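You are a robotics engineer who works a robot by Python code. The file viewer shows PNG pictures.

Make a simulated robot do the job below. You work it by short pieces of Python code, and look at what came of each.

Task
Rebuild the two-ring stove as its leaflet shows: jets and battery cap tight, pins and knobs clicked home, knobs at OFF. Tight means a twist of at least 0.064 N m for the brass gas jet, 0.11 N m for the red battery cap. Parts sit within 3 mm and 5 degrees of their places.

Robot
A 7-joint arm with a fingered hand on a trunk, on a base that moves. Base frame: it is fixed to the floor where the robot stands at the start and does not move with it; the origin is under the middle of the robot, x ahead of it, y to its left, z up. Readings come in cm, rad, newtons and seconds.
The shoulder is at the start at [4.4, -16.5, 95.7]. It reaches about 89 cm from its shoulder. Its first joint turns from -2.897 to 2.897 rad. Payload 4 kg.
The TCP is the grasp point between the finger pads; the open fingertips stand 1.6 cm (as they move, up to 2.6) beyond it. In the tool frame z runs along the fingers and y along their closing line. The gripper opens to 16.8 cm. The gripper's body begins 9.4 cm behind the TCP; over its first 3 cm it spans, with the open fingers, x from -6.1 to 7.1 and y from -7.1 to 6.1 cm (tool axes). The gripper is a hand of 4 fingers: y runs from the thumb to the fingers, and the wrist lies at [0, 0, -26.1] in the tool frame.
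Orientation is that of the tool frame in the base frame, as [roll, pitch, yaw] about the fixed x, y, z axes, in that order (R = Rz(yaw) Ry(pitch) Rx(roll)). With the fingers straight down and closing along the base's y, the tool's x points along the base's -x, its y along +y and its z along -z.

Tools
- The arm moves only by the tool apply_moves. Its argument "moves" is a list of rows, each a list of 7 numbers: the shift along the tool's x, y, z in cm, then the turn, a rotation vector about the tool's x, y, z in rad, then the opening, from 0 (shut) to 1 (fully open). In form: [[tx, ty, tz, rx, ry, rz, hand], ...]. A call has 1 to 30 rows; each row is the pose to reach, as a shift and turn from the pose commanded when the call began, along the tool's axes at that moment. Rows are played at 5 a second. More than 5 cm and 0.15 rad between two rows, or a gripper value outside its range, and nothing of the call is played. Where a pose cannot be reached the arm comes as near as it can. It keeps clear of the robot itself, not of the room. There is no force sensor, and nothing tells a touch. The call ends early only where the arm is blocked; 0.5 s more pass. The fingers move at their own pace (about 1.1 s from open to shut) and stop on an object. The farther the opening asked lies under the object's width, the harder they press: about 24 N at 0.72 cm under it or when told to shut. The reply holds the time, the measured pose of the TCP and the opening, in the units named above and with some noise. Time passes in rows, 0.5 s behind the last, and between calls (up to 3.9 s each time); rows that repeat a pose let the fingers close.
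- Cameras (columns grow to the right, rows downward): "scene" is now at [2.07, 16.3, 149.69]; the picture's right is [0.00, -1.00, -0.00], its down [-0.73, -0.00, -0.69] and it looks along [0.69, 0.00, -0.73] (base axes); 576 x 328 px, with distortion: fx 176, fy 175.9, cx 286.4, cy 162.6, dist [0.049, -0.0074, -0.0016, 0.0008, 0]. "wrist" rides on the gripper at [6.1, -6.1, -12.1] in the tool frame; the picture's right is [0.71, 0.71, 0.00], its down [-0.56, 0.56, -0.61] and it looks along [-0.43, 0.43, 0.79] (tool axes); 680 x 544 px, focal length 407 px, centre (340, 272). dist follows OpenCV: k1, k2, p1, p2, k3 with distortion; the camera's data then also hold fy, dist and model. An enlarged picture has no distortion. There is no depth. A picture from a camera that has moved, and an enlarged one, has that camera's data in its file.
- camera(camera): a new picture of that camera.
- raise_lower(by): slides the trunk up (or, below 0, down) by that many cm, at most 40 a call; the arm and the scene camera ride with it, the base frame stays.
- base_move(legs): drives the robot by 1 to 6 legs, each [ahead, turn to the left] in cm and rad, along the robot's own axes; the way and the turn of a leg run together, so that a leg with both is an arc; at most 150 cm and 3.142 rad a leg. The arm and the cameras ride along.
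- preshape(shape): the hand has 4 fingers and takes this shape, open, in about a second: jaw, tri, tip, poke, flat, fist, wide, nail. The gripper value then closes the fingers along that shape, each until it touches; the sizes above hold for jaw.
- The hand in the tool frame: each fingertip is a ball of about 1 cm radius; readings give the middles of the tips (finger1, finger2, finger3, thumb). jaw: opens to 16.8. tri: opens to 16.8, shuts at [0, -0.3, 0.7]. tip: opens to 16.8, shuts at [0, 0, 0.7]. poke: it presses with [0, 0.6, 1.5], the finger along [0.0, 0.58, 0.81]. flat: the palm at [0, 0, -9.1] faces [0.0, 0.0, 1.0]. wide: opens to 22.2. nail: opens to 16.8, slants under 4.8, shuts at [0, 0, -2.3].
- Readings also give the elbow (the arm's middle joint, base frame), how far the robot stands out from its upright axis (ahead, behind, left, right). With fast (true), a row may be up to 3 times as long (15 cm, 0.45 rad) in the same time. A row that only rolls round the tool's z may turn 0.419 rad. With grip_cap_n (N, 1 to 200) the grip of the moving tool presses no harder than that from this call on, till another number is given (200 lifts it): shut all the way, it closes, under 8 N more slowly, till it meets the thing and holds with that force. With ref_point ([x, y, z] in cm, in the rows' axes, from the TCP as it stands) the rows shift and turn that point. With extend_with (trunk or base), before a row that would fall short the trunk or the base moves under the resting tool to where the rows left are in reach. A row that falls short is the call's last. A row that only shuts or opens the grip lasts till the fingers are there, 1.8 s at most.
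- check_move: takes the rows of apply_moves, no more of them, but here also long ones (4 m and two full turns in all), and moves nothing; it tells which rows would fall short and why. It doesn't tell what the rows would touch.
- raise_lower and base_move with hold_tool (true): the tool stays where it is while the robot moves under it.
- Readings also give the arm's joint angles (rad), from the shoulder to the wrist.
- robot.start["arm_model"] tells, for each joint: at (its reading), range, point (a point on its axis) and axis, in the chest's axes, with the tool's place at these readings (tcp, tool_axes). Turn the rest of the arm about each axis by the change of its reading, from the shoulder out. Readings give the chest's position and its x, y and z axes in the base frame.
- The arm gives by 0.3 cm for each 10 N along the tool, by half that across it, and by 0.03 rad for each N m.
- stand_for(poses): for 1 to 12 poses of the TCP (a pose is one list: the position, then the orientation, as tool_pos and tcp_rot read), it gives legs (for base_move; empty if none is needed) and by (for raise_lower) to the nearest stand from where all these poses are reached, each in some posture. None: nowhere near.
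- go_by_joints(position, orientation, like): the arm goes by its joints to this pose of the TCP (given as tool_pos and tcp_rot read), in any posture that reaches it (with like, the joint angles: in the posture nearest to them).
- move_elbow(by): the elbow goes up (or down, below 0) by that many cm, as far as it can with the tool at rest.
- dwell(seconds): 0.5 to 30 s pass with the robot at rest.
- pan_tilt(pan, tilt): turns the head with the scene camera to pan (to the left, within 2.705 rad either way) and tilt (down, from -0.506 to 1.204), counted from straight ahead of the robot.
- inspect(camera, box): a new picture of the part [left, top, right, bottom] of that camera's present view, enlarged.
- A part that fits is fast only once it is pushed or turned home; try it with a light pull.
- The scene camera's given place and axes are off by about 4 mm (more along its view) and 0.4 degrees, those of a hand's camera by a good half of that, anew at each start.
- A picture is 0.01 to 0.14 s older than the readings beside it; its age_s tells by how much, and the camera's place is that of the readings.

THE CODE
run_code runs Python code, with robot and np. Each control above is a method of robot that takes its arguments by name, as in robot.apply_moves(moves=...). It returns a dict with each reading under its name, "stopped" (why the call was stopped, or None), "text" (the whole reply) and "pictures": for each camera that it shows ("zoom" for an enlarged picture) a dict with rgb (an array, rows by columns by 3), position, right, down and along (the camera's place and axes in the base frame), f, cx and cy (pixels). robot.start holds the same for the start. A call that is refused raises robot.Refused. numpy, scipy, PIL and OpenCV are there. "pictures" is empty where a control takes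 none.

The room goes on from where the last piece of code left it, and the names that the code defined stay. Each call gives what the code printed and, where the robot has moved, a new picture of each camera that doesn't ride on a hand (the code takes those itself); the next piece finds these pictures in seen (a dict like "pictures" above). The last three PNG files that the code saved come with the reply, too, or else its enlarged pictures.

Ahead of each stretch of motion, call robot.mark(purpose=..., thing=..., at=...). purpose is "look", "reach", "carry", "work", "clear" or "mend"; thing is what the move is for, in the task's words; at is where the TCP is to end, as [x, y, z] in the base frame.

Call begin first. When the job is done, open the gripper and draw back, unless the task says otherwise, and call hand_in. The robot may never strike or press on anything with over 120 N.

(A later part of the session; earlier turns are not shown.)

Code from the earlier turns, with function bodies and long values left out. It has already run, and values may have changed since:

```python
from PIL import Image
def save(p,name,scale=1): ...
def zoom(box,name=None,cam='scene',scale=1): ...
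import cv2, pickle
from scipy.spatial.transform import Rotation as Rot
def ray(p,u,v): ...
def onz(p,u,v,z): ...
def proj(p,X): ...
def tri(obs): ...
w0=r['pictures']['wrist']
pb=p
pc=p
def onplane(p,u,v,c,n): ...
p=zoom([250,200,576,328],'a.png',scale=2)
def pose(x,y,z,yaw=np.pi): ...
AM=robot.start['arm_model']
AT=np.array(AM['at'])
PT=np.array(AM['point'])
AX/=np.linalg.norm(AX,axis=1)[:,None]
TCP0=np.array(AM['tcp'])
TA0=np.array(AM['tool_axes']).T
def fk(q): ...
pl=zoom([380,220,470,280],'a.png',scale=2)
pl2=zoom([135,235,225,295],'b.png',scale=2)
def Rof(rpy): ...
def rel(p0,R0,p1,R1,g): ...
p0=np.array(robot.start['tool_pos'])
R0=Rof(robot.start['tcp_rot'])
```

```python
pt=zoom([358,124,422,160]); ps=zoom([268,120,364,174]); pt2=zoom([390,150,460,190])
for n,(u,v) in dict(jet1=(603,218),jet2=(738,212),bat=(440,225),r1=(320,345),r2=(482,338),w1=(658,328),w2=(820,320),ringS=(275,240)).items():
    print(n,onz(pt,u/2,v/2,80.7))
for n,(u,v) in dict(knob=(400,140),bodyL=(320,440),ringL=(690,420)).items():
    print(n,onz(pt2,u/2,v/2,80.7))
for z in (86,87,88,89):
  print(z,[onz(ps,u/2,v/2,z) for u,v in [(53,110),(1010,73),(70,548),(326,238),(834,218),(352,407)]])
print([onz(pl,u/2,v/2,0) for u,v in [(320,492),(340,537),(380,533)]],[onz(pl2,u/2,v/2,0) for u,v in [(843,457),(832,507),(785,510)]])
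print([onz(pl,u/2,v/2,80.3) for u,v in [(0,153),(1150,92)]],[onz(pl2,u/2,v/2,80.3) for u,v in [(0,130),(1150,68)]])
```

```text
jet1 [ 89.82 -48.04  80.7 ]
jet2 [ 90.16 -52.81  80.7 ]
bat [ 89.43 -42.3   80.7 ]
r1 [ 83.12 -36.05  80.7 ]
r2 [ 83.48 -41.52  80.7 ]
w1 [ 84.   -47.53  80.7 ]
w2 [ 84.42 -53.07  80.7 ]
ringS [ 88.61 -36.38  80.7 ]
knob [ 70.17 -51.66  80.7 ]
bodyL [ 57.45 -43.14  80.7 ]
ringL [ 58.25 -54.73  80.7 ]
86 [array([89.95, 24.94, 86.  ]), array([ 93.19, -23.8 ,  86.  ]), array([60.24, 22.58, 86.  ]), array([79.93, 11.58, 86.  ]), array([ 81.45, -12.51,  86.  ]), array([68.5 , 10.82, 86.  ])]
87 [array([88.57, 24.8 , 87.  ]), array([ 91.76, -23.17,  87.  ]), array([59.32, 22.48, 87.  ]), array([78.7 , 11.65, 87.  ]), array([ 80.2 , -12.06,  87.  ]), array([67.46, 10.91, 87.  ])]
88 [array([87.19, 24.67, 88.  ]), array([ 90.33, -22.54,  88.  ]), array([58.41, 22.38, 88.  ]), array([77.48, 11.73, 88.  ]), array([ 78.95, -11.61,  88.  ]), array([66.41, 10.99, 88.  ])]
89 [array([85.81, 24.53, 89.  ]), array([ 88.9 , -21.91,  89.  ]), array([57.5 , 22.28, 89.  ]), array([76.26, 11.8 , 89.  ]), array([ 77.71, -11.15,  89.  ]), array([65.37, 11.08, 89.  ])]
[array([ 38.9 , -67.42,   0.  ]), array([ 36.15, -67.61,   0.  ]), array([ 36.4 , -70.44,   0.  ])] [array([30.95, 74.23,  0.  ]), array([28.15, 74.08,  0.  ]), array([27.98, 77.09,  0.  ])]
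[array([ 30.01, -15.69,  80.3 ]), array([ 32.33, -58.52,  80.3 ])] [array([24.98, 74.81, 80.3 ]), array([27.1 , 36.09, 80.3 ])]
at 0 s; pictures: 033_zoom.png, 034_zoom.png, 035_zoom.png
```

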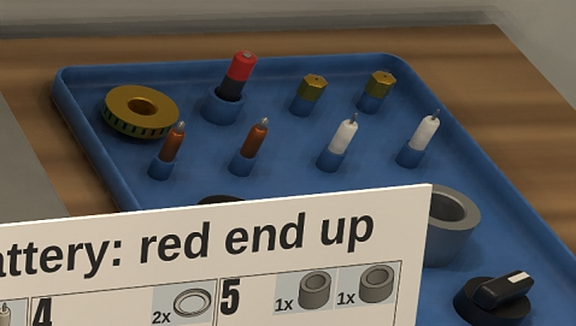

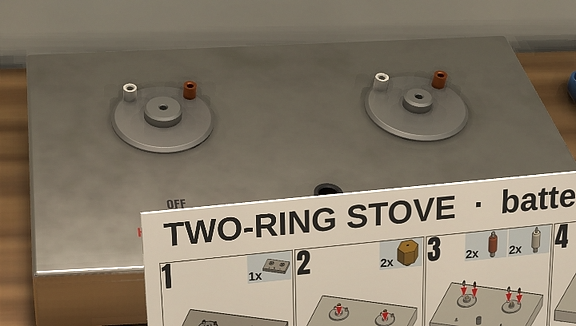

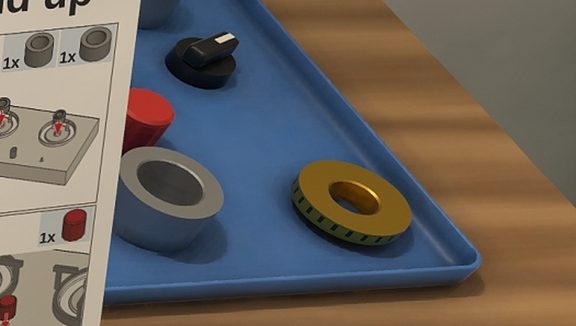

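```python
def stand(ps):
    r=robot.stand_for(poses=ps)
    if r.get('legs') is None: return None
    x,y,h=r0_xyh
    for a,t in r['legs']:
        if abs(t)<1e-6: x+=a*np.cos(h);y+=a*np.sin(h)
        else:
            x+=a/t*(np.sin(h+t)-np.sin(h));y+=a/t*(-np.cos(h+t)+np.cos(h));h+=t
    return (round(x,1),round(y,1),round(h,2),r['by'])
r0_xyh=robot.start['robot x, y, heading']
for q in [(76,0,90),(78,0,90),(80,0,90),(82,0,90),(84,0,90),(86,0,90),(88,0,90),(90,0,90),(92,0,90),(80,-40,84),(84,-40,84),(86,-40,84),(88,-36,84),(90,-36,84),(84,-53,84),(90,-48,84)]:
    print(q,stand([pose(*q)]))
wz=zoom([380,0,680,240],'a.png',cam='wrist',scale=1.5)
```

```text
(76, 0, 90) (np.float64(15.3), np.float64(0.3), 1.57, 0.0)
(78, 0, 90) (np.float64(15.3), np.float64(0.3), 1.57, 0.0)
(80, 0, 90) (np.float64(15.3), np.float64(0.3), 1.57, 0.0)
(82, 0, 90) (np.float64(15.3), np.float64(0.3), 1.57, 0.0)
(84, 0, 90) (np.float64(15.3), np.float64(0.3), 1.57, 0.0)
(86, 0, 90) None
(88, 0, 90) None
(90, 0, 90) None
(92, 0, 90) None
(80, -40, 84) (np.float64(15.2), np.float64(-37.2), 1.57, 0.0)
(84, -40, 84) (np.float64(15.2), np.float64(-37.2), 1.57, 0.0)
(86, -40, 84) (np.float64(15.2), np.float64(-37.2), 1.57, 0.0)
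(88, -36, 84) (np.float64(22.7), np.float64(-29.8), 1.04, -20.0)
(90, -36, 84) (np.float64(67.6), np.float64(-97.3), 1.57, 0.0)
(84, -53, 84) (np.float64(22.7), np.float64(-37.3), 1.04, -20.0)
(90, -48, 84) (np.float64(67.6), np.float64(-97.3), 1.57, 0.0)
at 0 s; pictures: scene, a.png
```

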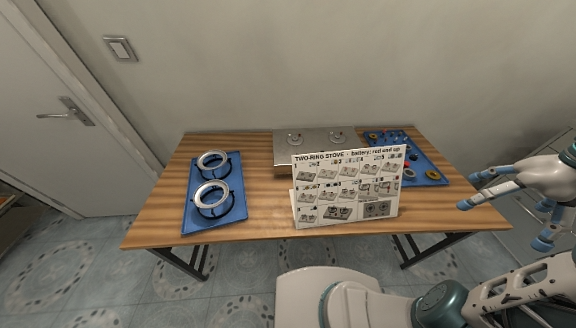

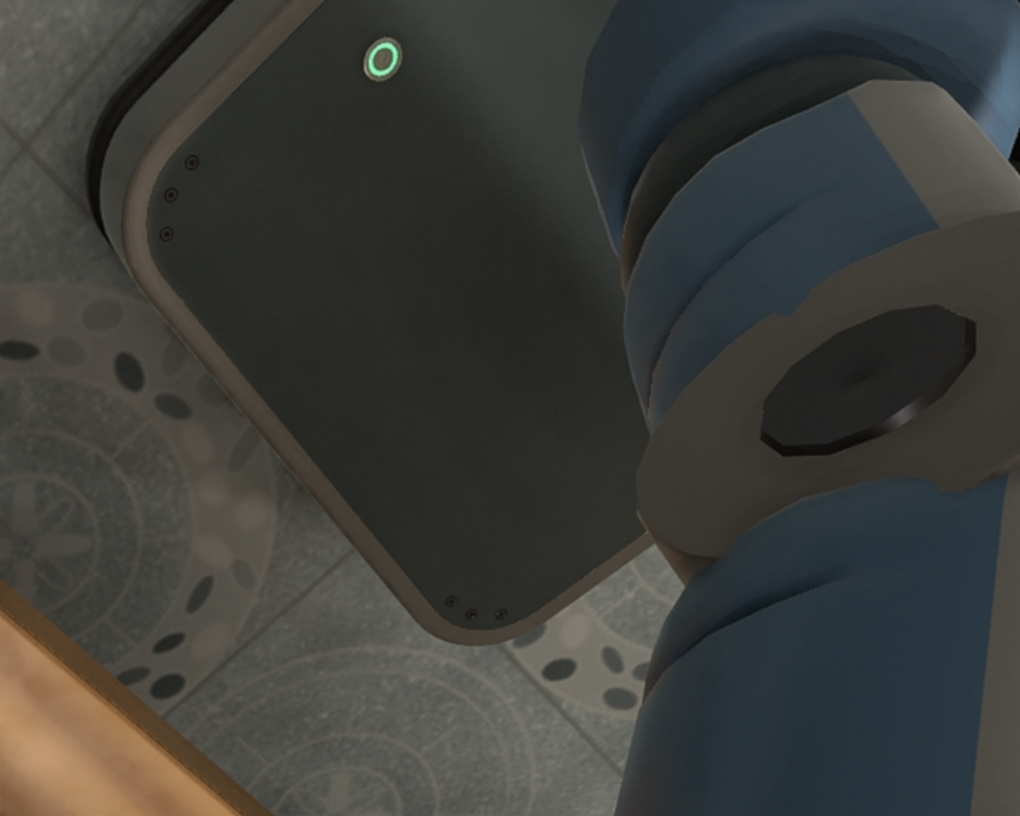

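```python
pq=zoom([310,255,490,328],'a.png',scale=2)
def overlay(p,pts,name,scale=2,lines=None):
    im=cv2.resize(p['rgb'].astype(np.uint8),None,fx=scale,fy=scale,interpolation=cv2.INTER_CUBIC).copy()
    cols=[(255,0,0),(0,255,0),(0,128,255),(255,255,0),(255,0,255),(0,255,255)]
    for k,P in enumerate(pts):
        for u,v in proj(p,P):
            if abs(u)<1e4 and abs(v)<1e4: cv2.circle(im,(int(round((u+.5)*scale-.5)),int(round((v+.5)*scale-.5))),1,cols[k%6],-1)
    Image.fromarray(im).save(name)
def circ(c,r,n=(0,0,1),N=60):
    n=np.array(n,float);n/=np.linalg.norm(n);a=np.cross(n,[0,0,1.]) if abs(n[2])<.9 else np.cross(n,[1.,0,0]);a/=np.linalg.norm(a);b=np.cross(n,a)
    t=np.linspace(0,2*np.pi,N,endpoint=False)
    return np.array(c,float)+r*(np.outer(np.cos(t),a)+np.outer(np.sin(t),b))
sh=np.array([4.37,-16.54,103.7]);ax=AX[2]
overlay(pq,[circ([6,0,85],7.3),circ([4.37,-16.54,95.7],5.5),circ(sh+5*ax,5,ax),circ([4.37,-16.54,90],6)],'b.png')
```

```text
at 0 s; pictures: a.png, b.png
```

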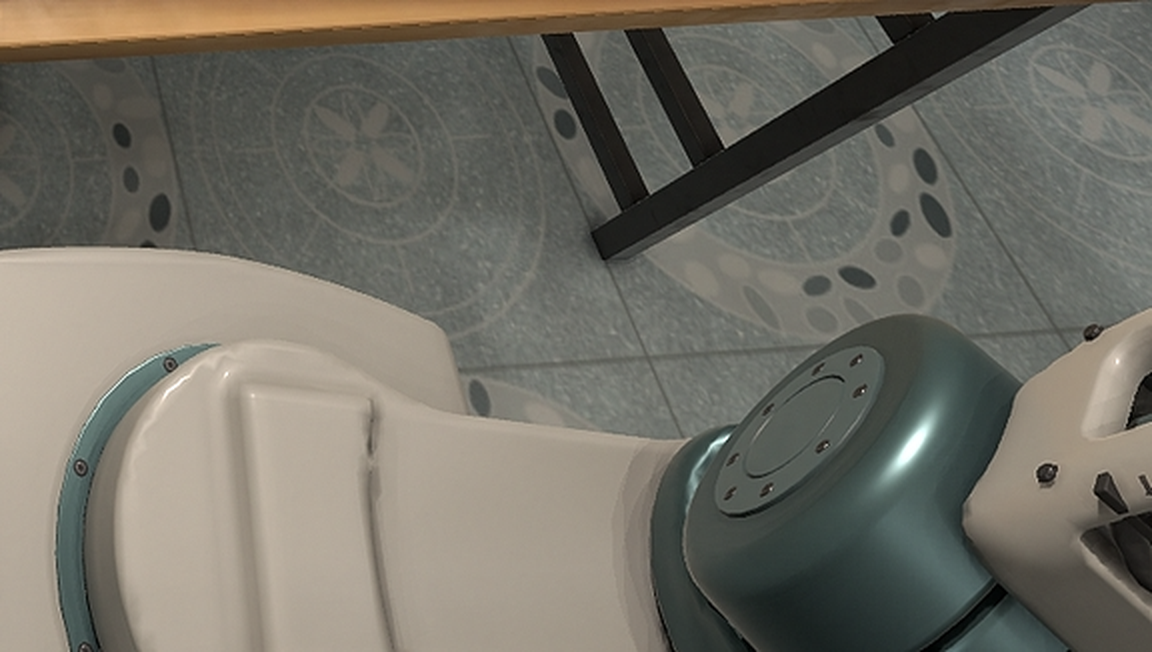

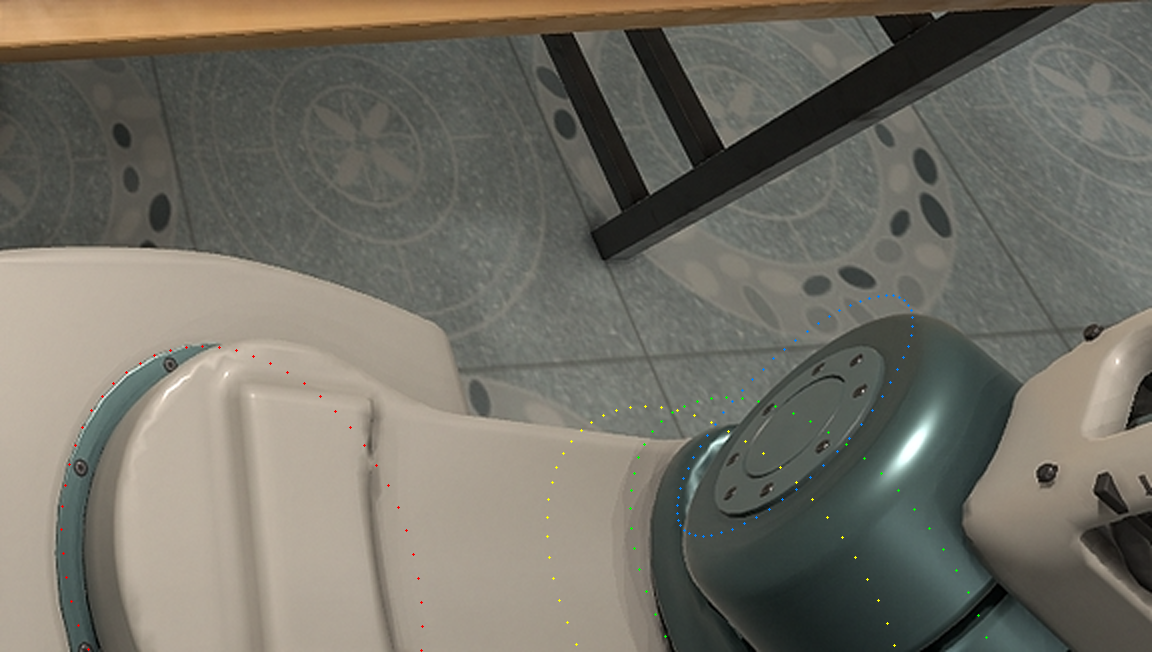

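```python
robot.mark(purpose='reach',thing='brass gas jet',at=[27.6,-38.9,114.2])
r=robot.raise_lower(by=7)
print(r['text'])
r0_xyh=r['robot x, y, heading']
for q in [(76,0,90),(84,0,90),(86,0,90),(88,0,90),(90,0,90),(92,0,90),(86,-40,84),(88,-36,84),(90,-36,84),(84,-53,84),(90,-48,84)]:
    print(q,stand([pose(*q)]))
w1=robot.camera(camera='wrist')['pictures']['wrist'];save(w1,'a.png',1.5)
```

```text
t: 1.4
tool_pos: [27.54, -38.82, 114.14]
tcp_rot: [-3.139, -0.003, 3.141]
grip_width: 16.77
shape: jaw
fingertips: [[9.3, 0.01, 0.69], [-0.03, 9.31, 0.73], [-9.27, 0.06, 0.73], [-0.07, -9.27, 0.67]]
joint angles: [1.67, -0.749, 0.059, 1.51, -0.737, 1.573, -1.756]
elbow: [7.49, -20.65, 136.38]
trunk travel left (down, up): [-59.0, 0.0]
robot x, y, heading: [0.27, 0.28, -0.002]
stands out: [38.1, 25.5, 26.7, 49.4]
chest position: [0.07, 0.04, 110.56]
chest axes: [[1.0, 0.0, -0.0002], [0.0, 1.0, 0.0], [0.0002, 0.0, 1.0]]
head pan, tilt: [0.002, 0.815]
(76, 0, 90) (np.float64(22.8), np.float64(22.7), 0.52, 0.0)
(84, 0, 90) (np.float64(22.8), np.float64(22.7), 0.52, 0.0)
(86, 0, 90) (np.float64(22.8), np.float64(22.7), 0.52, 0.0)
(88, 0, 90) (np.float64(22.8), np.float64(22.7), 0.52, 0.0)
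(90, 0, 90) (np.float64(22.8), np.float64(22.7), 0.52, 0.0)
(92, 0, 90) (np.float64(22.8), np.float64(22.7), 0.52, 0.0)
(86, -40, 84) (np.float64(22.7), np.float64(-37.3), 0.52, 0.0)
(88, -36, 84) (np.float64(22.7), np.float64(-37.3), 0.52, 0.0)
(90, -36, 84) (np.float64(22.7), np.float64(-37.3), 0.52, 0.0)
(84, -53, 84) (np.float64(22.7), np.float64(-37.3), 0.52, 0.0)
(90, -48, 84) (np.float64(22.7), np.float64(-37.3), 0.52, 0.0)
at 1 s; pictures: scene, a.png
```

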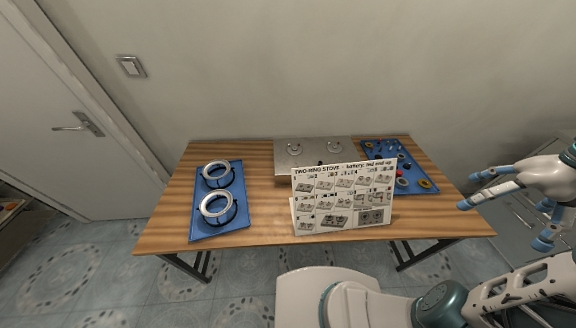

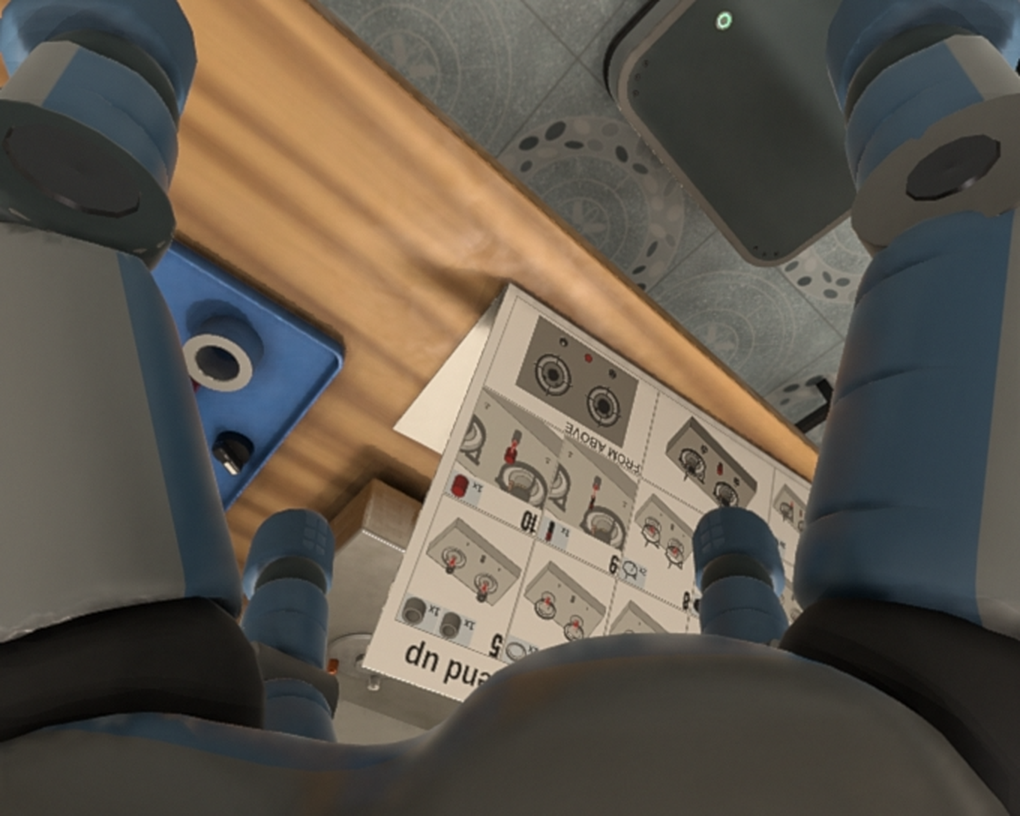

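```python
V={}
V['A_stove']=ps;V['A_far']=pt;V['A_near']=pt2
V['B_stove']=zoom([268,130,356,180],'a.png',scale=2)
V['B_tray']=zoom([352,132,448,198],'b.png',scale=2)
V['B_lt1']=zoom([180,155,255,198])
V['B_lt2']=zoom([180,186,255,229],'c.png',scale=2)
V['B_leaf']=zoom([280,150,410,240])
```

```text
at 1 s; pictures: a.png, b.png, c.png
```

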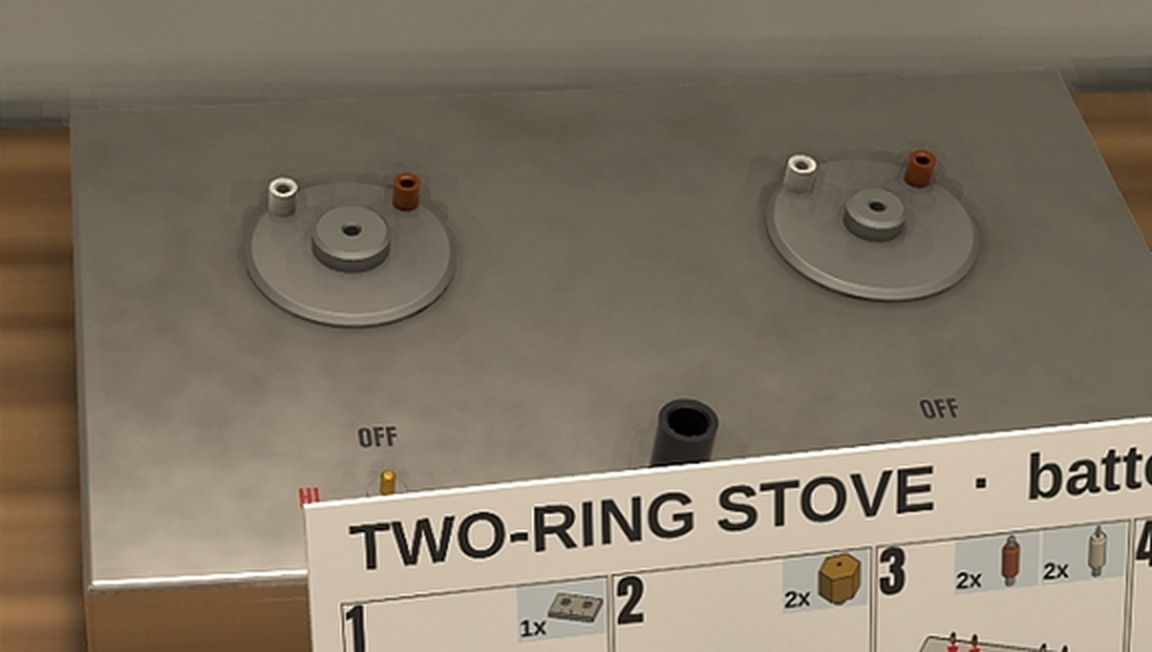

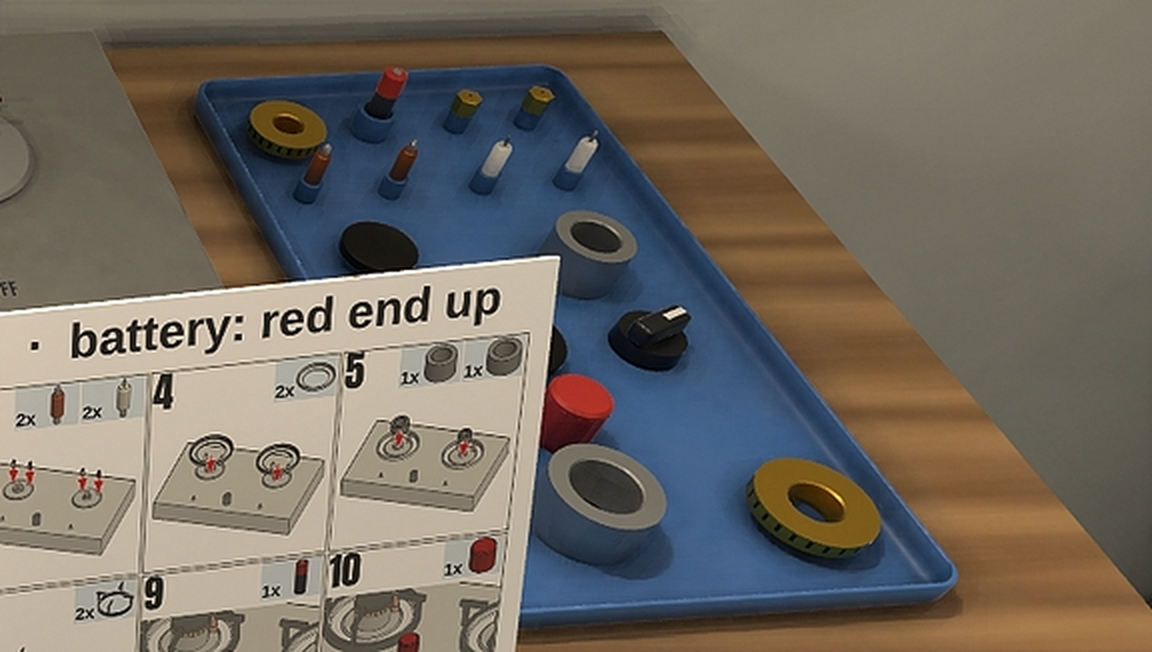

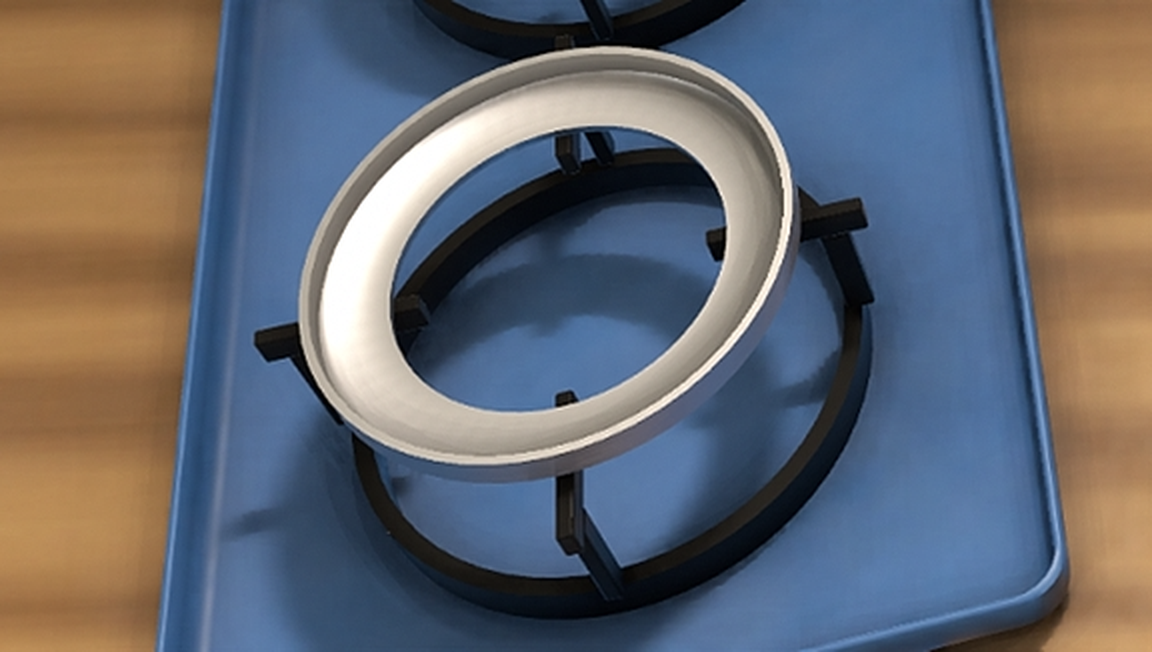

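```python
robot.mark(purpose='reach',thing='brass gas jet',at=[48,43,114.2])
r=robot.base_move(legs=[[4.1,0],[15.4,1.712]])
print(r['text'])
r=robot.pan_tilt(pan=-1.71,tilt=1.05)
print(r['text'])
w2=robot.camera(camera='wrist')['pictures']['wrist'];save(w2,'a.png',1.5)
sC=robot.camera(camera='scene')['pictures']['scene'];save(sC,'b.png',2)
print({k:v for k,v in sC.items() if k!='rgb'})
```

```text
t: 6.4
tool_pos: [46.85, 42.76, 114.07]
tcp_rot: [-3.14, -0.001, -1.424]
grip_width: 16.77
shape: jaw
fingertips: [[9.3, 0.01, 0.69], [-0.03, 9.31, 0.73], [-9.27, 0.06, 0.73], [-0.07, -9.27, 0.67]]
joint angles: [1.658, -0.735, 0.054, 1.515, -0.731, 1.573, -1.763]
elbow: [31.4, 20.36, 136.62]
trunk travel left (down, up): [-59.0, 0.0]
robot x, y, heading: [12.19, 9.87, 1.718]
stands out: [38.1, 25.9, 26.7, 49.4]
chest position: [12.46, 9.64, 110.65]
chest axes: [[-0.1466, 0.9892, 0.0002], [-0.9892, -0.1466, 0.0001], [0.0001, -0.0001, 1.0]]
head pan, tilt: [0.002, 0.815]
t: 8.5
tool_pos: [46.84, 42.78, 114.06]
tcp_rot: [-3.14, -0.001, -1.424]
grip_width: 16.77
shape: jaw
fingertips: [[9.3, 0.01, 0.69], [-0.03, 9.31, 0.73], [-9.27, 0.06, 0.73], [-0.07, -9.27, 0.67]]
joint angles: [1.658, -0.735, 0.054, 1.515, -0.731, 1.573, -1.763]
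elbow: [31.4, 20.36, 136.62]
trunk travel left (down, up): [-59.0, 0.0]
robot x, y, heading: [12.19, 9.86, 1.718]
stands out: [38.1, 25.9, 26.7, 49.4]
chest position: [12.46, 9.65, 110.65]
chest axes: [[-0.1466, 0.9892, 0.0], [-0.9892, -0.1466, 0.0001], [0.0001, 0.0, 1.0]]
head pan, tilt: [-1.71, 1.049]
{'position': array([  3.91,   1.44, 154.89]), 'right': array([ 0.01, -1.  ,  0.  ]), 'down': array([-0.87, -0.01, -0.5 ]), 'along': array([ 0.5 ,  0.  , -0.87]), 'f': 176.0, 'cx': 286.4, 'cy': 162.6, 'fy': 175.9, 'dist': array([ 0.05, -0.01, -0.  ,  0.  ,  0.  ]), 'model': 'radial', 'age_s': 0.043}
at 9 s; pictures: scene, a.png, b.png
```

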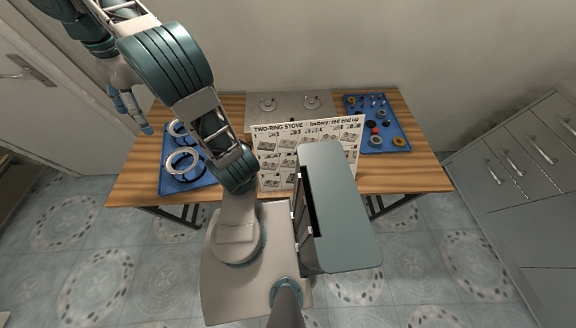

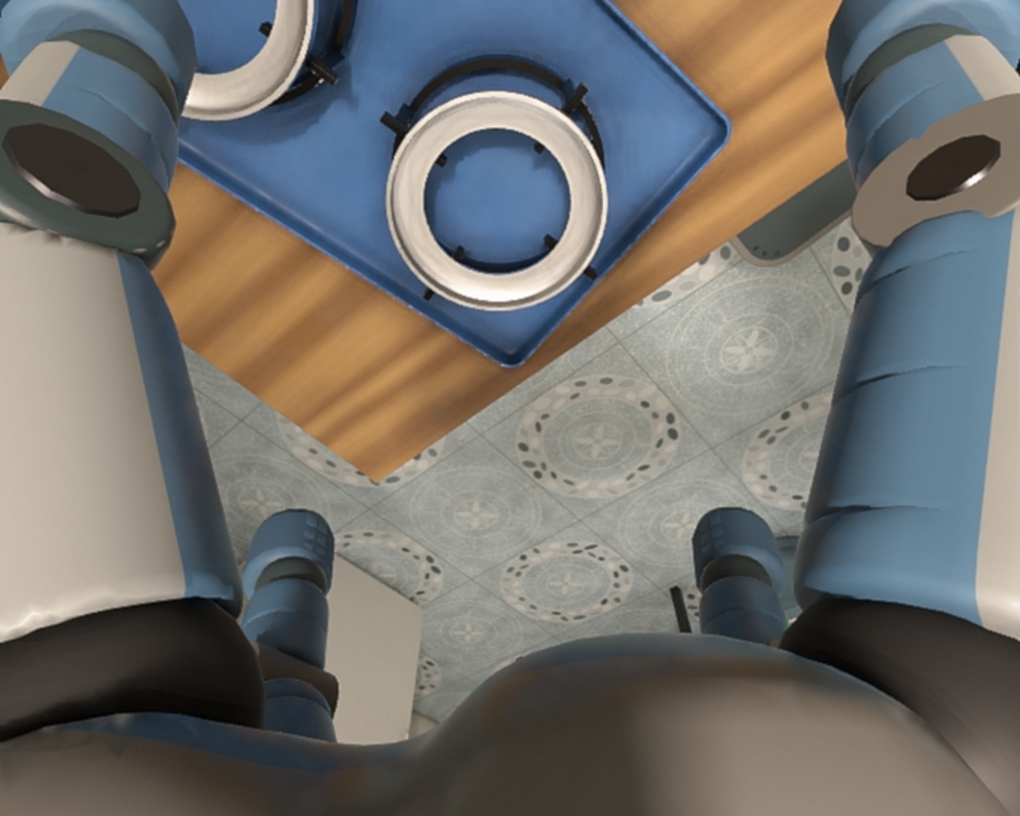

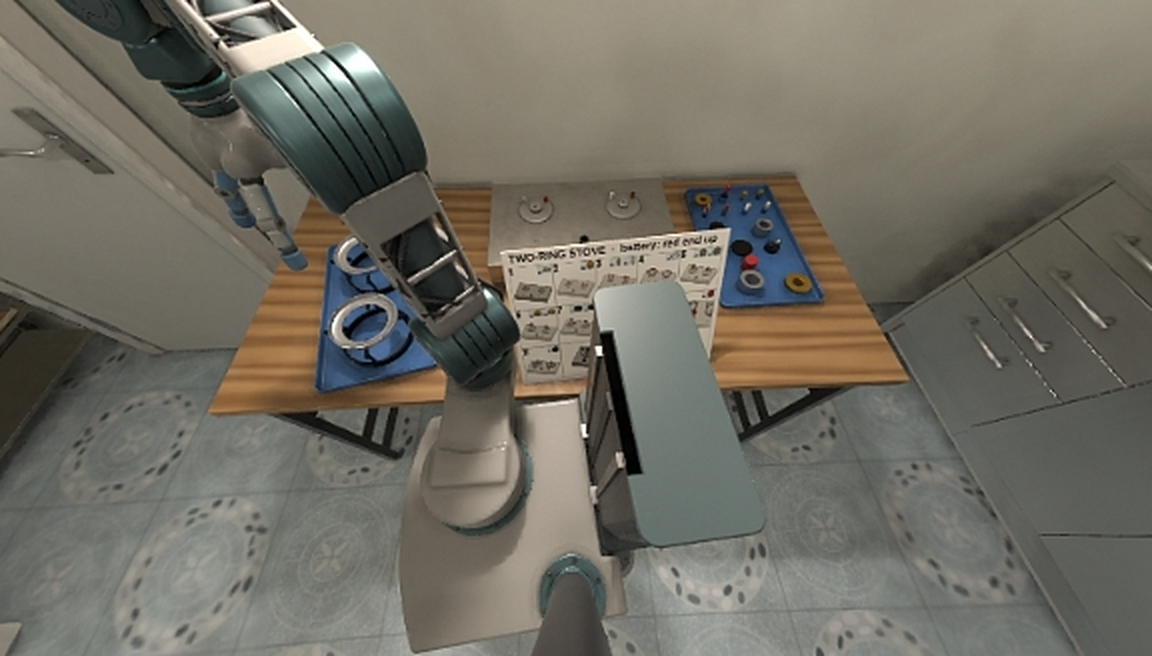

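```python
pm=zoom([270,130,400,290],'a.png',scale=2)
C=np.array(r['chest position']);CA=np.array(r['chest axes']).T
def inrob(X): return CA.T@(X-np.array([C[0],C[1],0]))
for z in (105,110,115,120,125,130):
    print(z,[inrob(onz(sC,u/2,v/2,z))[:2] for u,v in [(592,290),(682,279),(770,535),(637,549)]])
for z in (88,90,91,92):
    print(z,[inrob(onz(sC,u/2,v/2,z))[:2] for u,v in [(578,402),(520,405),(428,420),(411,651),(625,612)]])
print(pm['rgb'].shape)
```

```text
105 [array([-15.11, -25.18]), array([-31.12, -25.27]), array([-30.1 ,  13.22]), array([-14.1 ,  12.61])]
110 [array([-14.29, -21.69]), array([-28.69, -21.77]), array([-27.77,  12.87]), array([-13.37,  12.32])]
115 [array([-13.46, -18.19]), array([-26.26, -18.26]), array([-25.44,  12.51]), array([-12.65,  12.02])]
120 [array([-12.63, -14.7 ]), array([-23.83, -14.76]), array([-23.12,  12.16]), array([-11.92,  11.73])]
125 [array([-11.81, -11.21]), array([-21.4 , -11.26]), array([-20.79,  11.8 ]), array([-11.2 ,  11.43])]
130 [array([-10.98,  -7.71]), array([-18.97,  -7.76]), array([-18.46,  11.45]), array([-10.48,  11.14])]
88 [array([-10.8 , -11.14]), array([  0.39, -12.12]), array([ 17.66, -11.73]), array([17.5 , 20.54]), array([-13. ,  20.8])]
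90 [array([-10.68, -10.52]), array([  0.18, -11.47]), array([ 16.92, -11.09]), array([16.77, 20.21]), array([-12.82,  20.46])]
91 [array([-10.63, -10.21]), array([  0.07, -11.15]), array([ 16.56, -10.77]), array([16.41, 20.05]), array([-12.73,  20.3 ])]
92 [array([-10.57,  -9.9 ]), array([ -0.04, -10.82]), array([ 16.19, -10.45]), array([16.04, 19.89]), array([-12.64,  20.13])]
(326, 576, 3)
at 9 s; pictures: a.png
```

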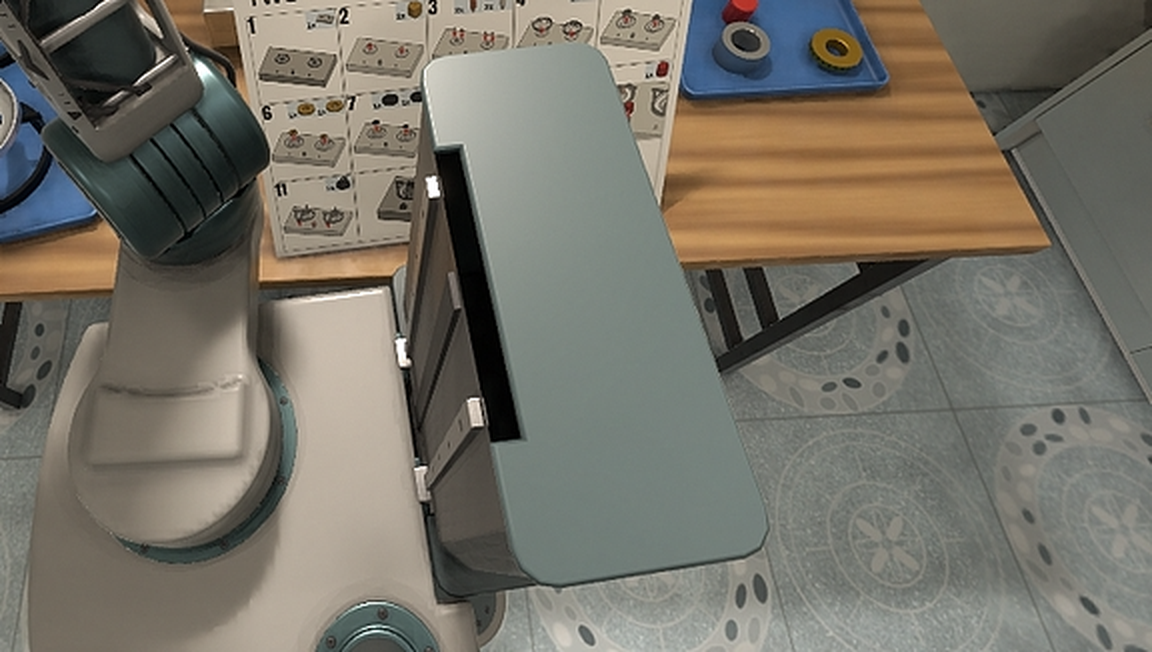

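```python
for z in (3,6,10,25,28,30):
    print(z,[onz(wz,u/1.5,v/1.5,z)[:2] for u,v in [(215,0),(110,100),(87,175),(105,235),(290,0),(122,220),(140,295),(430,630),(480,645),(645,540)]])
V['C_stove']=zoom([240,85,340,142])
V['C_tray']=zoom([335,85,425,160],'a.png',scale=2)
V['C_far']=zoom([340,88,392,118],'b.png',scale=2)
save(V['C_stove'],'c.png',2)
```

```text
3 [array([ 10.17, -21.55]), array([ 19.2, -22. ]), array([ 23.49, -19.4 ]), array([ 25.13, -15.24]), array([  6.46, -17.83]), array([ 23.55, -15.14]), array([25.91, -9.92]), array([24.98, 31.58]), array([22.52, 36.17]), array([ 7.13, 37.33])]
6 [array([ 10.47, -22.15]), array([ 19.26, -22.59]), array([ 23.44, -20.06]), array([ 25.04, -16.  ]), array([  6.85, -18.52]), array([ 23.5, -15.9]), array([ 25.8 , -10.82]), array([24.89, 29.61]), array([22.5 , 34.08]), array([ 7.5 , 35.21])]
10 [array([ 10.86, -22.95]), array([ 19.35, -23.38]), array([ 23.37, -20.94]), array([ 24.92, -17.02]), array([  7.37, -19.46]), array([ 23.44, -16.93]), array([ 25.65, -12.02]), array([24.77, 26.98]), array([22.47, 31.29]), array([ 8.  , 32.39])]
25 [array([ 12.34, -25.97]), array([ 19.66, -26.34]), array([ 23.13, -24.23]), array([ 24.46, -20.85]), array([  9.32, -22.95]), array([ 23.19, -20.77]), array([ 25.1 , -16.54]), array([24.34, 17.12]), array([22.35, 20.84]), array([ 9.86, 21.78])]
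28 [array([ 12.63, -26.57]), array([ 19.72, -26.93]), array([ 23.08, -24.89]), array([ 24.37, -21.62]), array([  9.71, -23.65]), array([ 23.14, -21.54]), array([ 24.99, -17.44]), array([24.25, 15.14]), array([22.33, 18.75]), array([10.24, 19.66])]
30 [array([ 12.83, -26.97]), array([ 19.76, -27.32]), array([ 23.05, -25.33]), array([ 24.31, -22.13]), array([  9.98, -24.12]), array([ 23.1 , -22.05]), array([ 24.91, -18.04]), array([24.2 , 13.83]), array([22.31, 17.35]), array([10.49, 18.25])]
at 9 s; pictures: a.png, b.png, c.png
```

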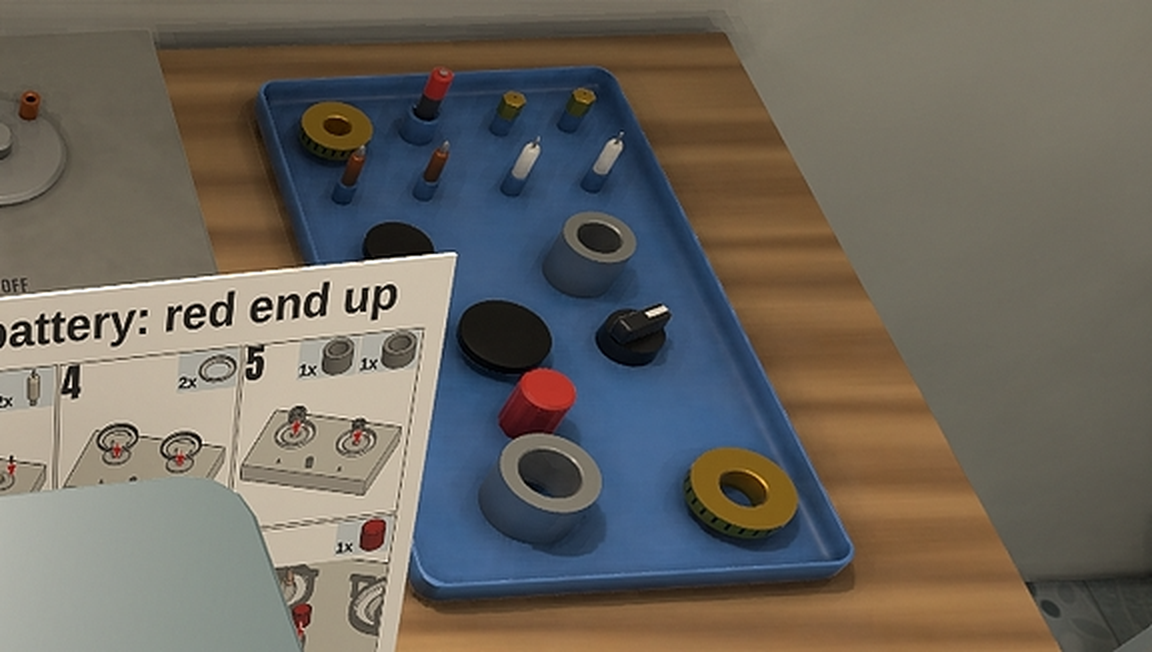

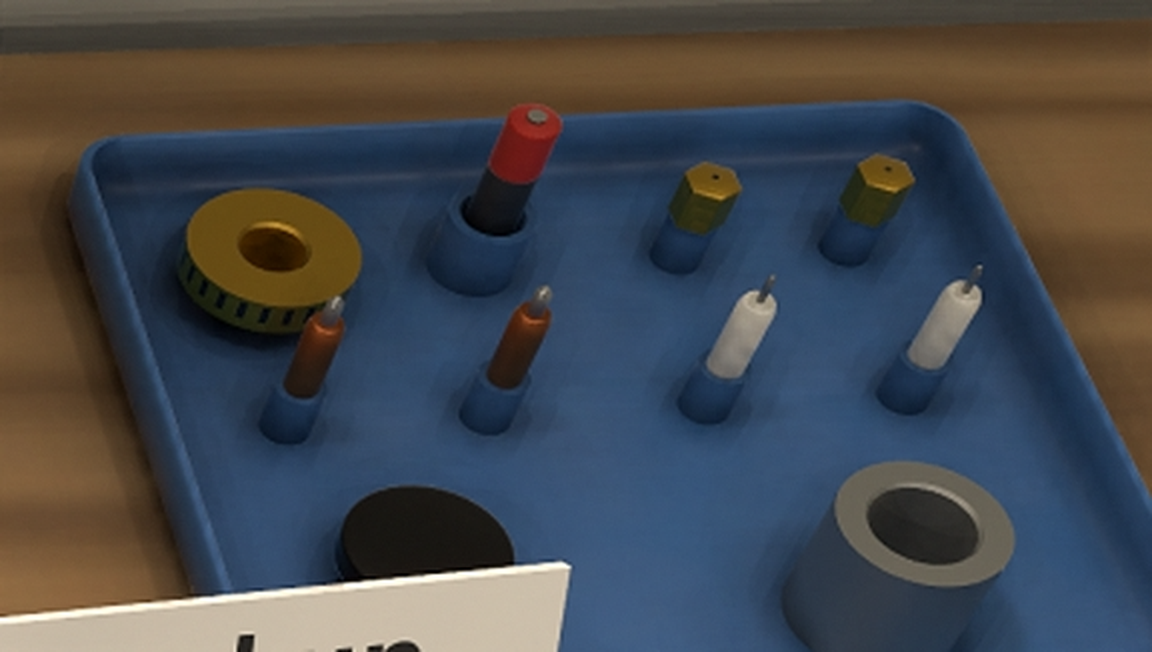

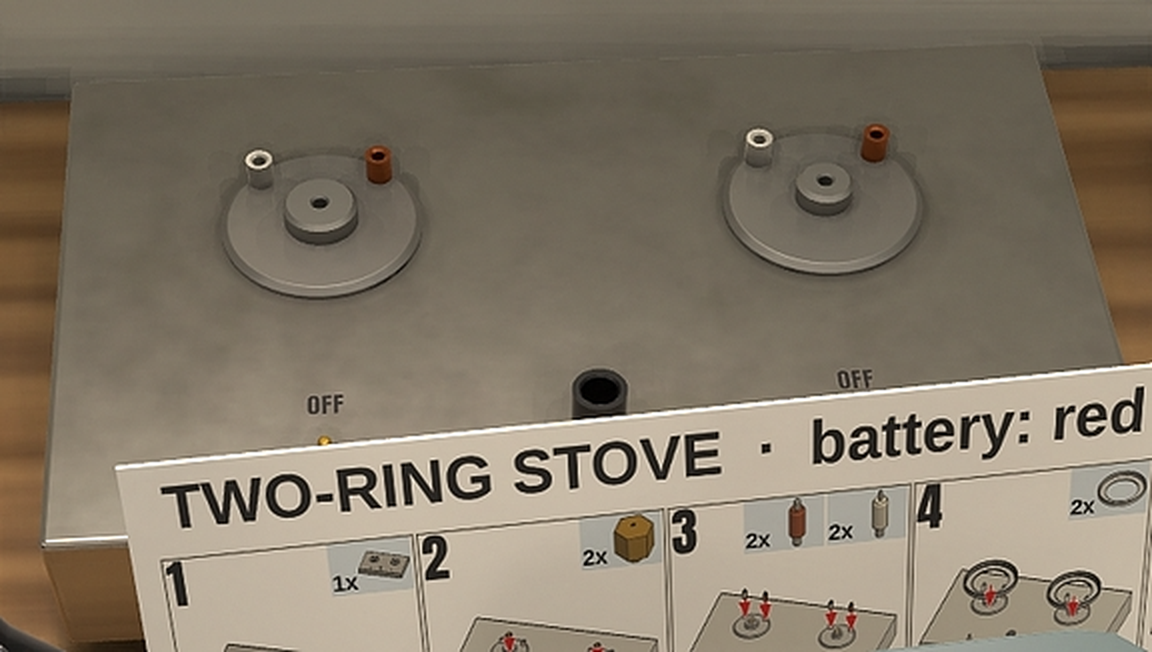

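```python
print('table corner',tri([(w2,375/1.5,484/1.5),(pb,190/2,597/2)]))
print('ltray corner',tri([(w2,512/1.5,364/1.5),(pb,430/2,545/2)]), tri([(w2,728/1.5,126/1.5),(pb,695/2,481/2)]))
print('bodyL top',tri([(w1,217/1.5,361/1.5),(V['B_tray'],607/2,487/2),(V['C_tray'],549/2,474/2)]))
def T2(*a): return tri([(V[k],u/2,v/2) for k,u,v in a])
print('Lhole',T2(('A_stove',326,214),('B_stove',351,230),('C_stove',319,203)))
print('Rhole',T2(('A_stove',838,194),('B_stove',877,206),('C_stove',825,181)))
print('Lw',T2(('A_stove',259,177),('B_stove',283,188),('C_stove',258,160)))
print('Lr',T2(('A_stove',381,171),('B_stove',407,183),('C_stove',378,156)))
print('Rw',T2(('A_stove',763,155),('B_stove',801,165),('C_stove',759,138)))
print('Rr',T2(('A_stove',881,151),('B_stove',923,160),('C_stove',877,134)))
print('jet1',T2(('A_far',633,158),('C_far',716,177)))
print('jet2',T2(('A_far',769,152),('C_far',888,171)))
print('leafTR',tri([(V['B_tray'],558/2,258/2),(V['C_tray'],456/2,254/2),(w1,365/1.5,666/1.5)]))
print('leafTL',T2(('A_stove',281,425),('B_stove',304,505),('C_stove',116,465)))
print([onz(V['C_far'],u/2,v/2,80.7) for u,v in [(675,253),(845,247)]])
```

```text
table corner (array([24.93, 77.05, 79.84]), [0.055398487689128445, 0.05539848768912872])
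ltray corner (array([29.2 , 55.91, 81.17]), [0.3478210688127511, 0.34782106881272806]) (array([36.01, 32.14, 80.7 ]), [0.33643030709937427, 0.33643030709936916])
bodyL top (array([ 57.82, -42.25,  84.24]), [0.3480525592112941, 0.3671644317629005, 0.028304291803728822])
Lhole (array([76.92, 11.83, 89.88]), [0.04086456313413636, 0.1603249040902591, 0.19595291077147137])
Rhole (array([ 78.63, -11.32,  89.75]), [0.10072740006251608, 0.1352289341842964, 0.22891895957319353])
Lw (array([79.59, 14.78, 89.94]), [0.09490461555063026, 0.14669820947742532, 0.24150765984697423])
Lr (array([79.82,  9.26, 90.06]), [0.06184060994255838, 0.15805752599579992, 0.20645309207369347])
Rw (array([81.33, -8.4 , 89.87]), [0.077933133184052, 0.17554504715824878, 0.25105003973599505])
Rr (array([ 81.74, -13.93,  89.8 ]), [0.08242105361708184, 0.16033292781709638, 0.2423453329370123])
jet1 (array([ 91.42, -49.01,  82.22]), [0.14741073278601494, 0.14741073278601588])
jet2 (array([ 91.83, -53.9 ,  82.14]), [0.1237344359087686, 0.12373443590878354])
leafTR (array([ 51.53, -26.79, 107.25]), [0.29298562198801886, 0.16304958658613267, 0.13160123899555518])
leafTL (array([ 46.29,  14.69, 106.67]), [0.07501089885737, 0.1799981144951967, 0.25452626655630306])
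[array([ 90.35, -48.23,  80.7 ]), array([ 90.63, -53.03,  80.7 ])]
at 9 s; pictures: none, as the robot has not moved
```

```python
print('edge now',[onz(pm,u/2,v/2,80.2) for u,v in [(100,290),(400,275),(700,263),(1048,243)]])
def arc_to(x,y,cur):
    cx,cy,h=cur
    dx,dy=x-cx,y-cy;L=np.hypot(dx,dy);a=np.arctan2(dy,dx)-h;a=(a+np.pi)%(2*np.pi)-np.pi
    sg=1
    if abs(a)>np.pi/2: sg=-1;a=(a+2*np.pi)%(2*np.pi)-np.pi
    return [float(sg*L*(a/np.sin(a) if abs(a)>1e-6 else 1)),float(2*a)]
def chest(r):
    c=r['chest position'];a=r['chest axes'][0];return (c[0],c[1],np.arctan2(a[1],a[0]))
leg=arc_to(16.6,-39.0,chest(r));print(leg)
robot.mark(purpose='reach',thing='brass gas jet',at=[54,-10,114.1])
r=robot.base_move(legs=[leg]);print(r['text'])
sD=robot.camera(camera='scene')['pictures']['scene'];save(sD,'b.png',2)
w3=robot.camera(camera='wrist')['pictures']['wrist'];save(w3,'a.png',1.5)
```

```text
edge now [array([27.7, 31. , 80.2]), array([29.58, -0.57, 80.2 ]), array([ 31.16, -32.75,  80.2 ]), array([ 33.74, -71.09,  80.2 ])]
[-48.85736882218012, -0.12447307533961194]
t: 11.4
tool_pos: [54.65, -10.39, 114.13]
tcp_rot: [3.141, 0.0, -1.544]
grip_width: 16.77
shape: jaw
fingertips: [[9.3, 0.01, 0.69], [-0.03, 9.31, 0.73], [-9.27, 0.06, 0.73], [-0.07, -9.27, 0.67]]
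joint angles: [1.658, -0.735, 0.052, 1.517, -0.731, 1.571, -1.763]
elbow: [37.07, -31.05, 136.59]
trunk travel left (down, up): [-59.0, 0.0]
robot x, y, heading: [16.71, -39.28, 1.601]
stands out: [38.2, 25.5, 26.7, 49.4]
chest position: [16.62, -39.03, 110.61]
chest axes: [[-0.0266, 0.9996, -0.0006], [-0.9996, -0.0266, 0.0001], [0.0001, 0.0006, 1.0]]
head pan, tilt: [-1.71, 1.049]
at 11 s; pictures: scene, b.png, a.png
```

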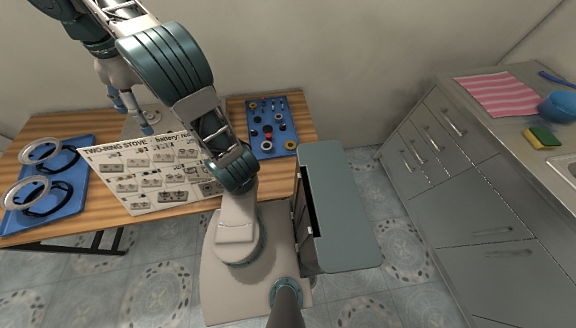

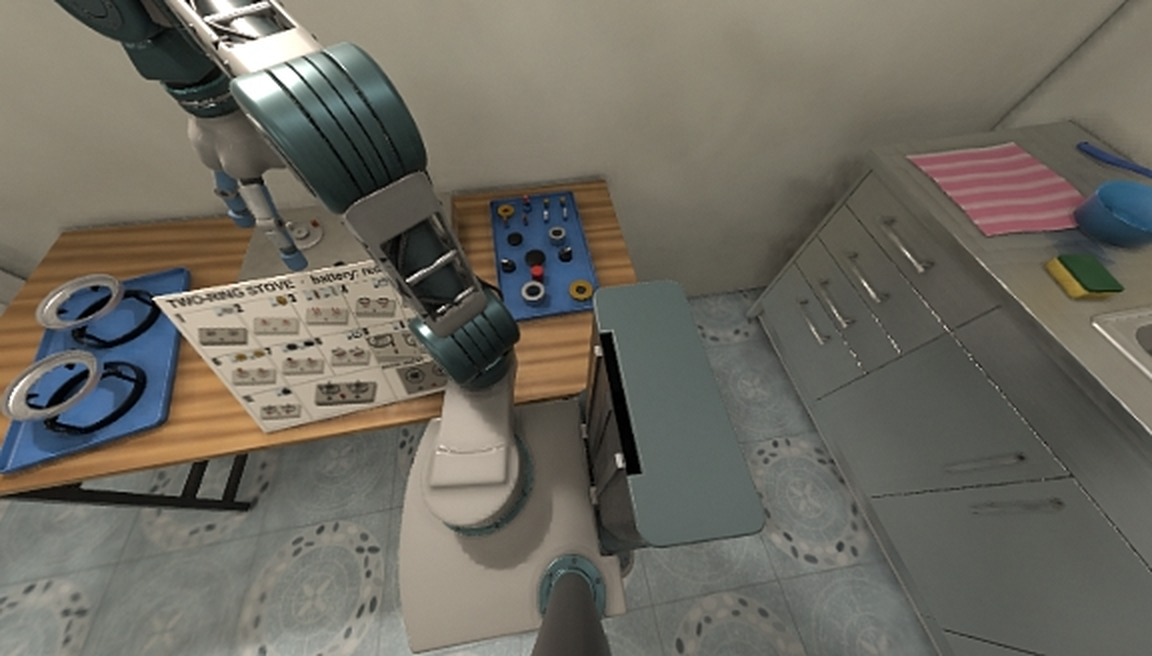

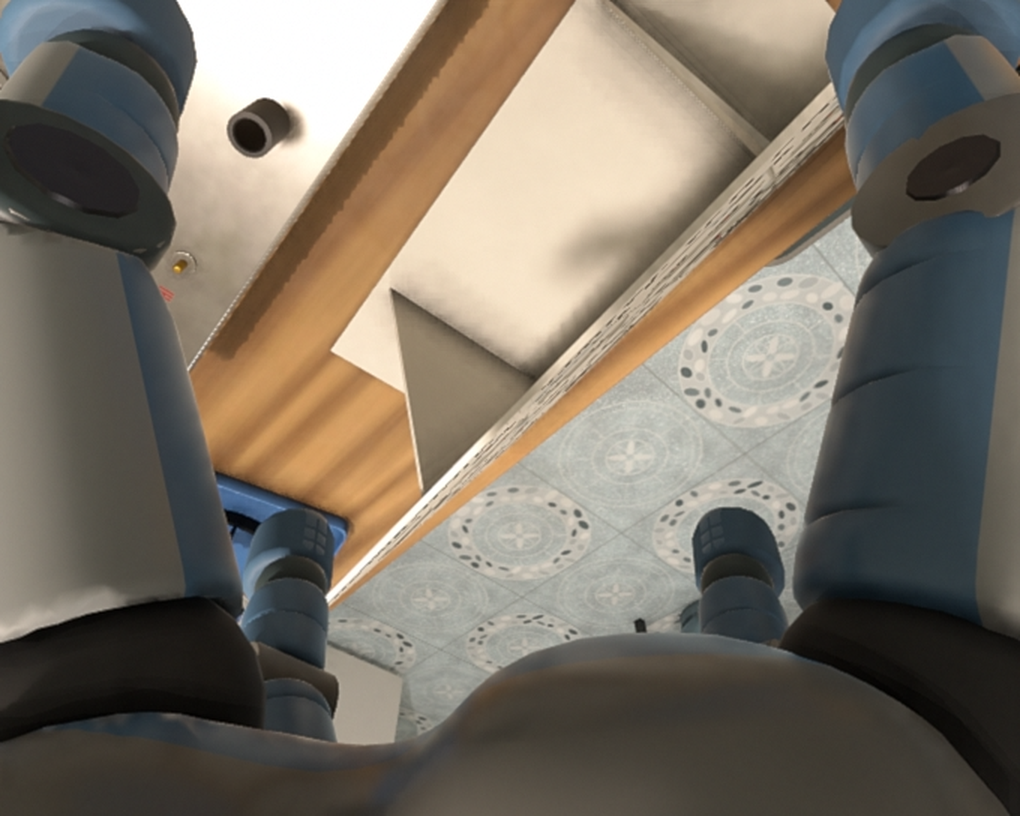

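```python
V['D_far']=zoom([242,92,294,122],'a.png',scale=2)
V['D_mid']=zoom([242,112,298,144],'b.png',scale=2)
V['D_near']=zoom([244,128,304,162],'c.png',scale=2)
V['D_leaf']=zoom([60,110,260,225])
V['D_stove']=zoom([120,95,200,140])
```

```text
at 11 s; pictures: a.png, b.png, c.png
```

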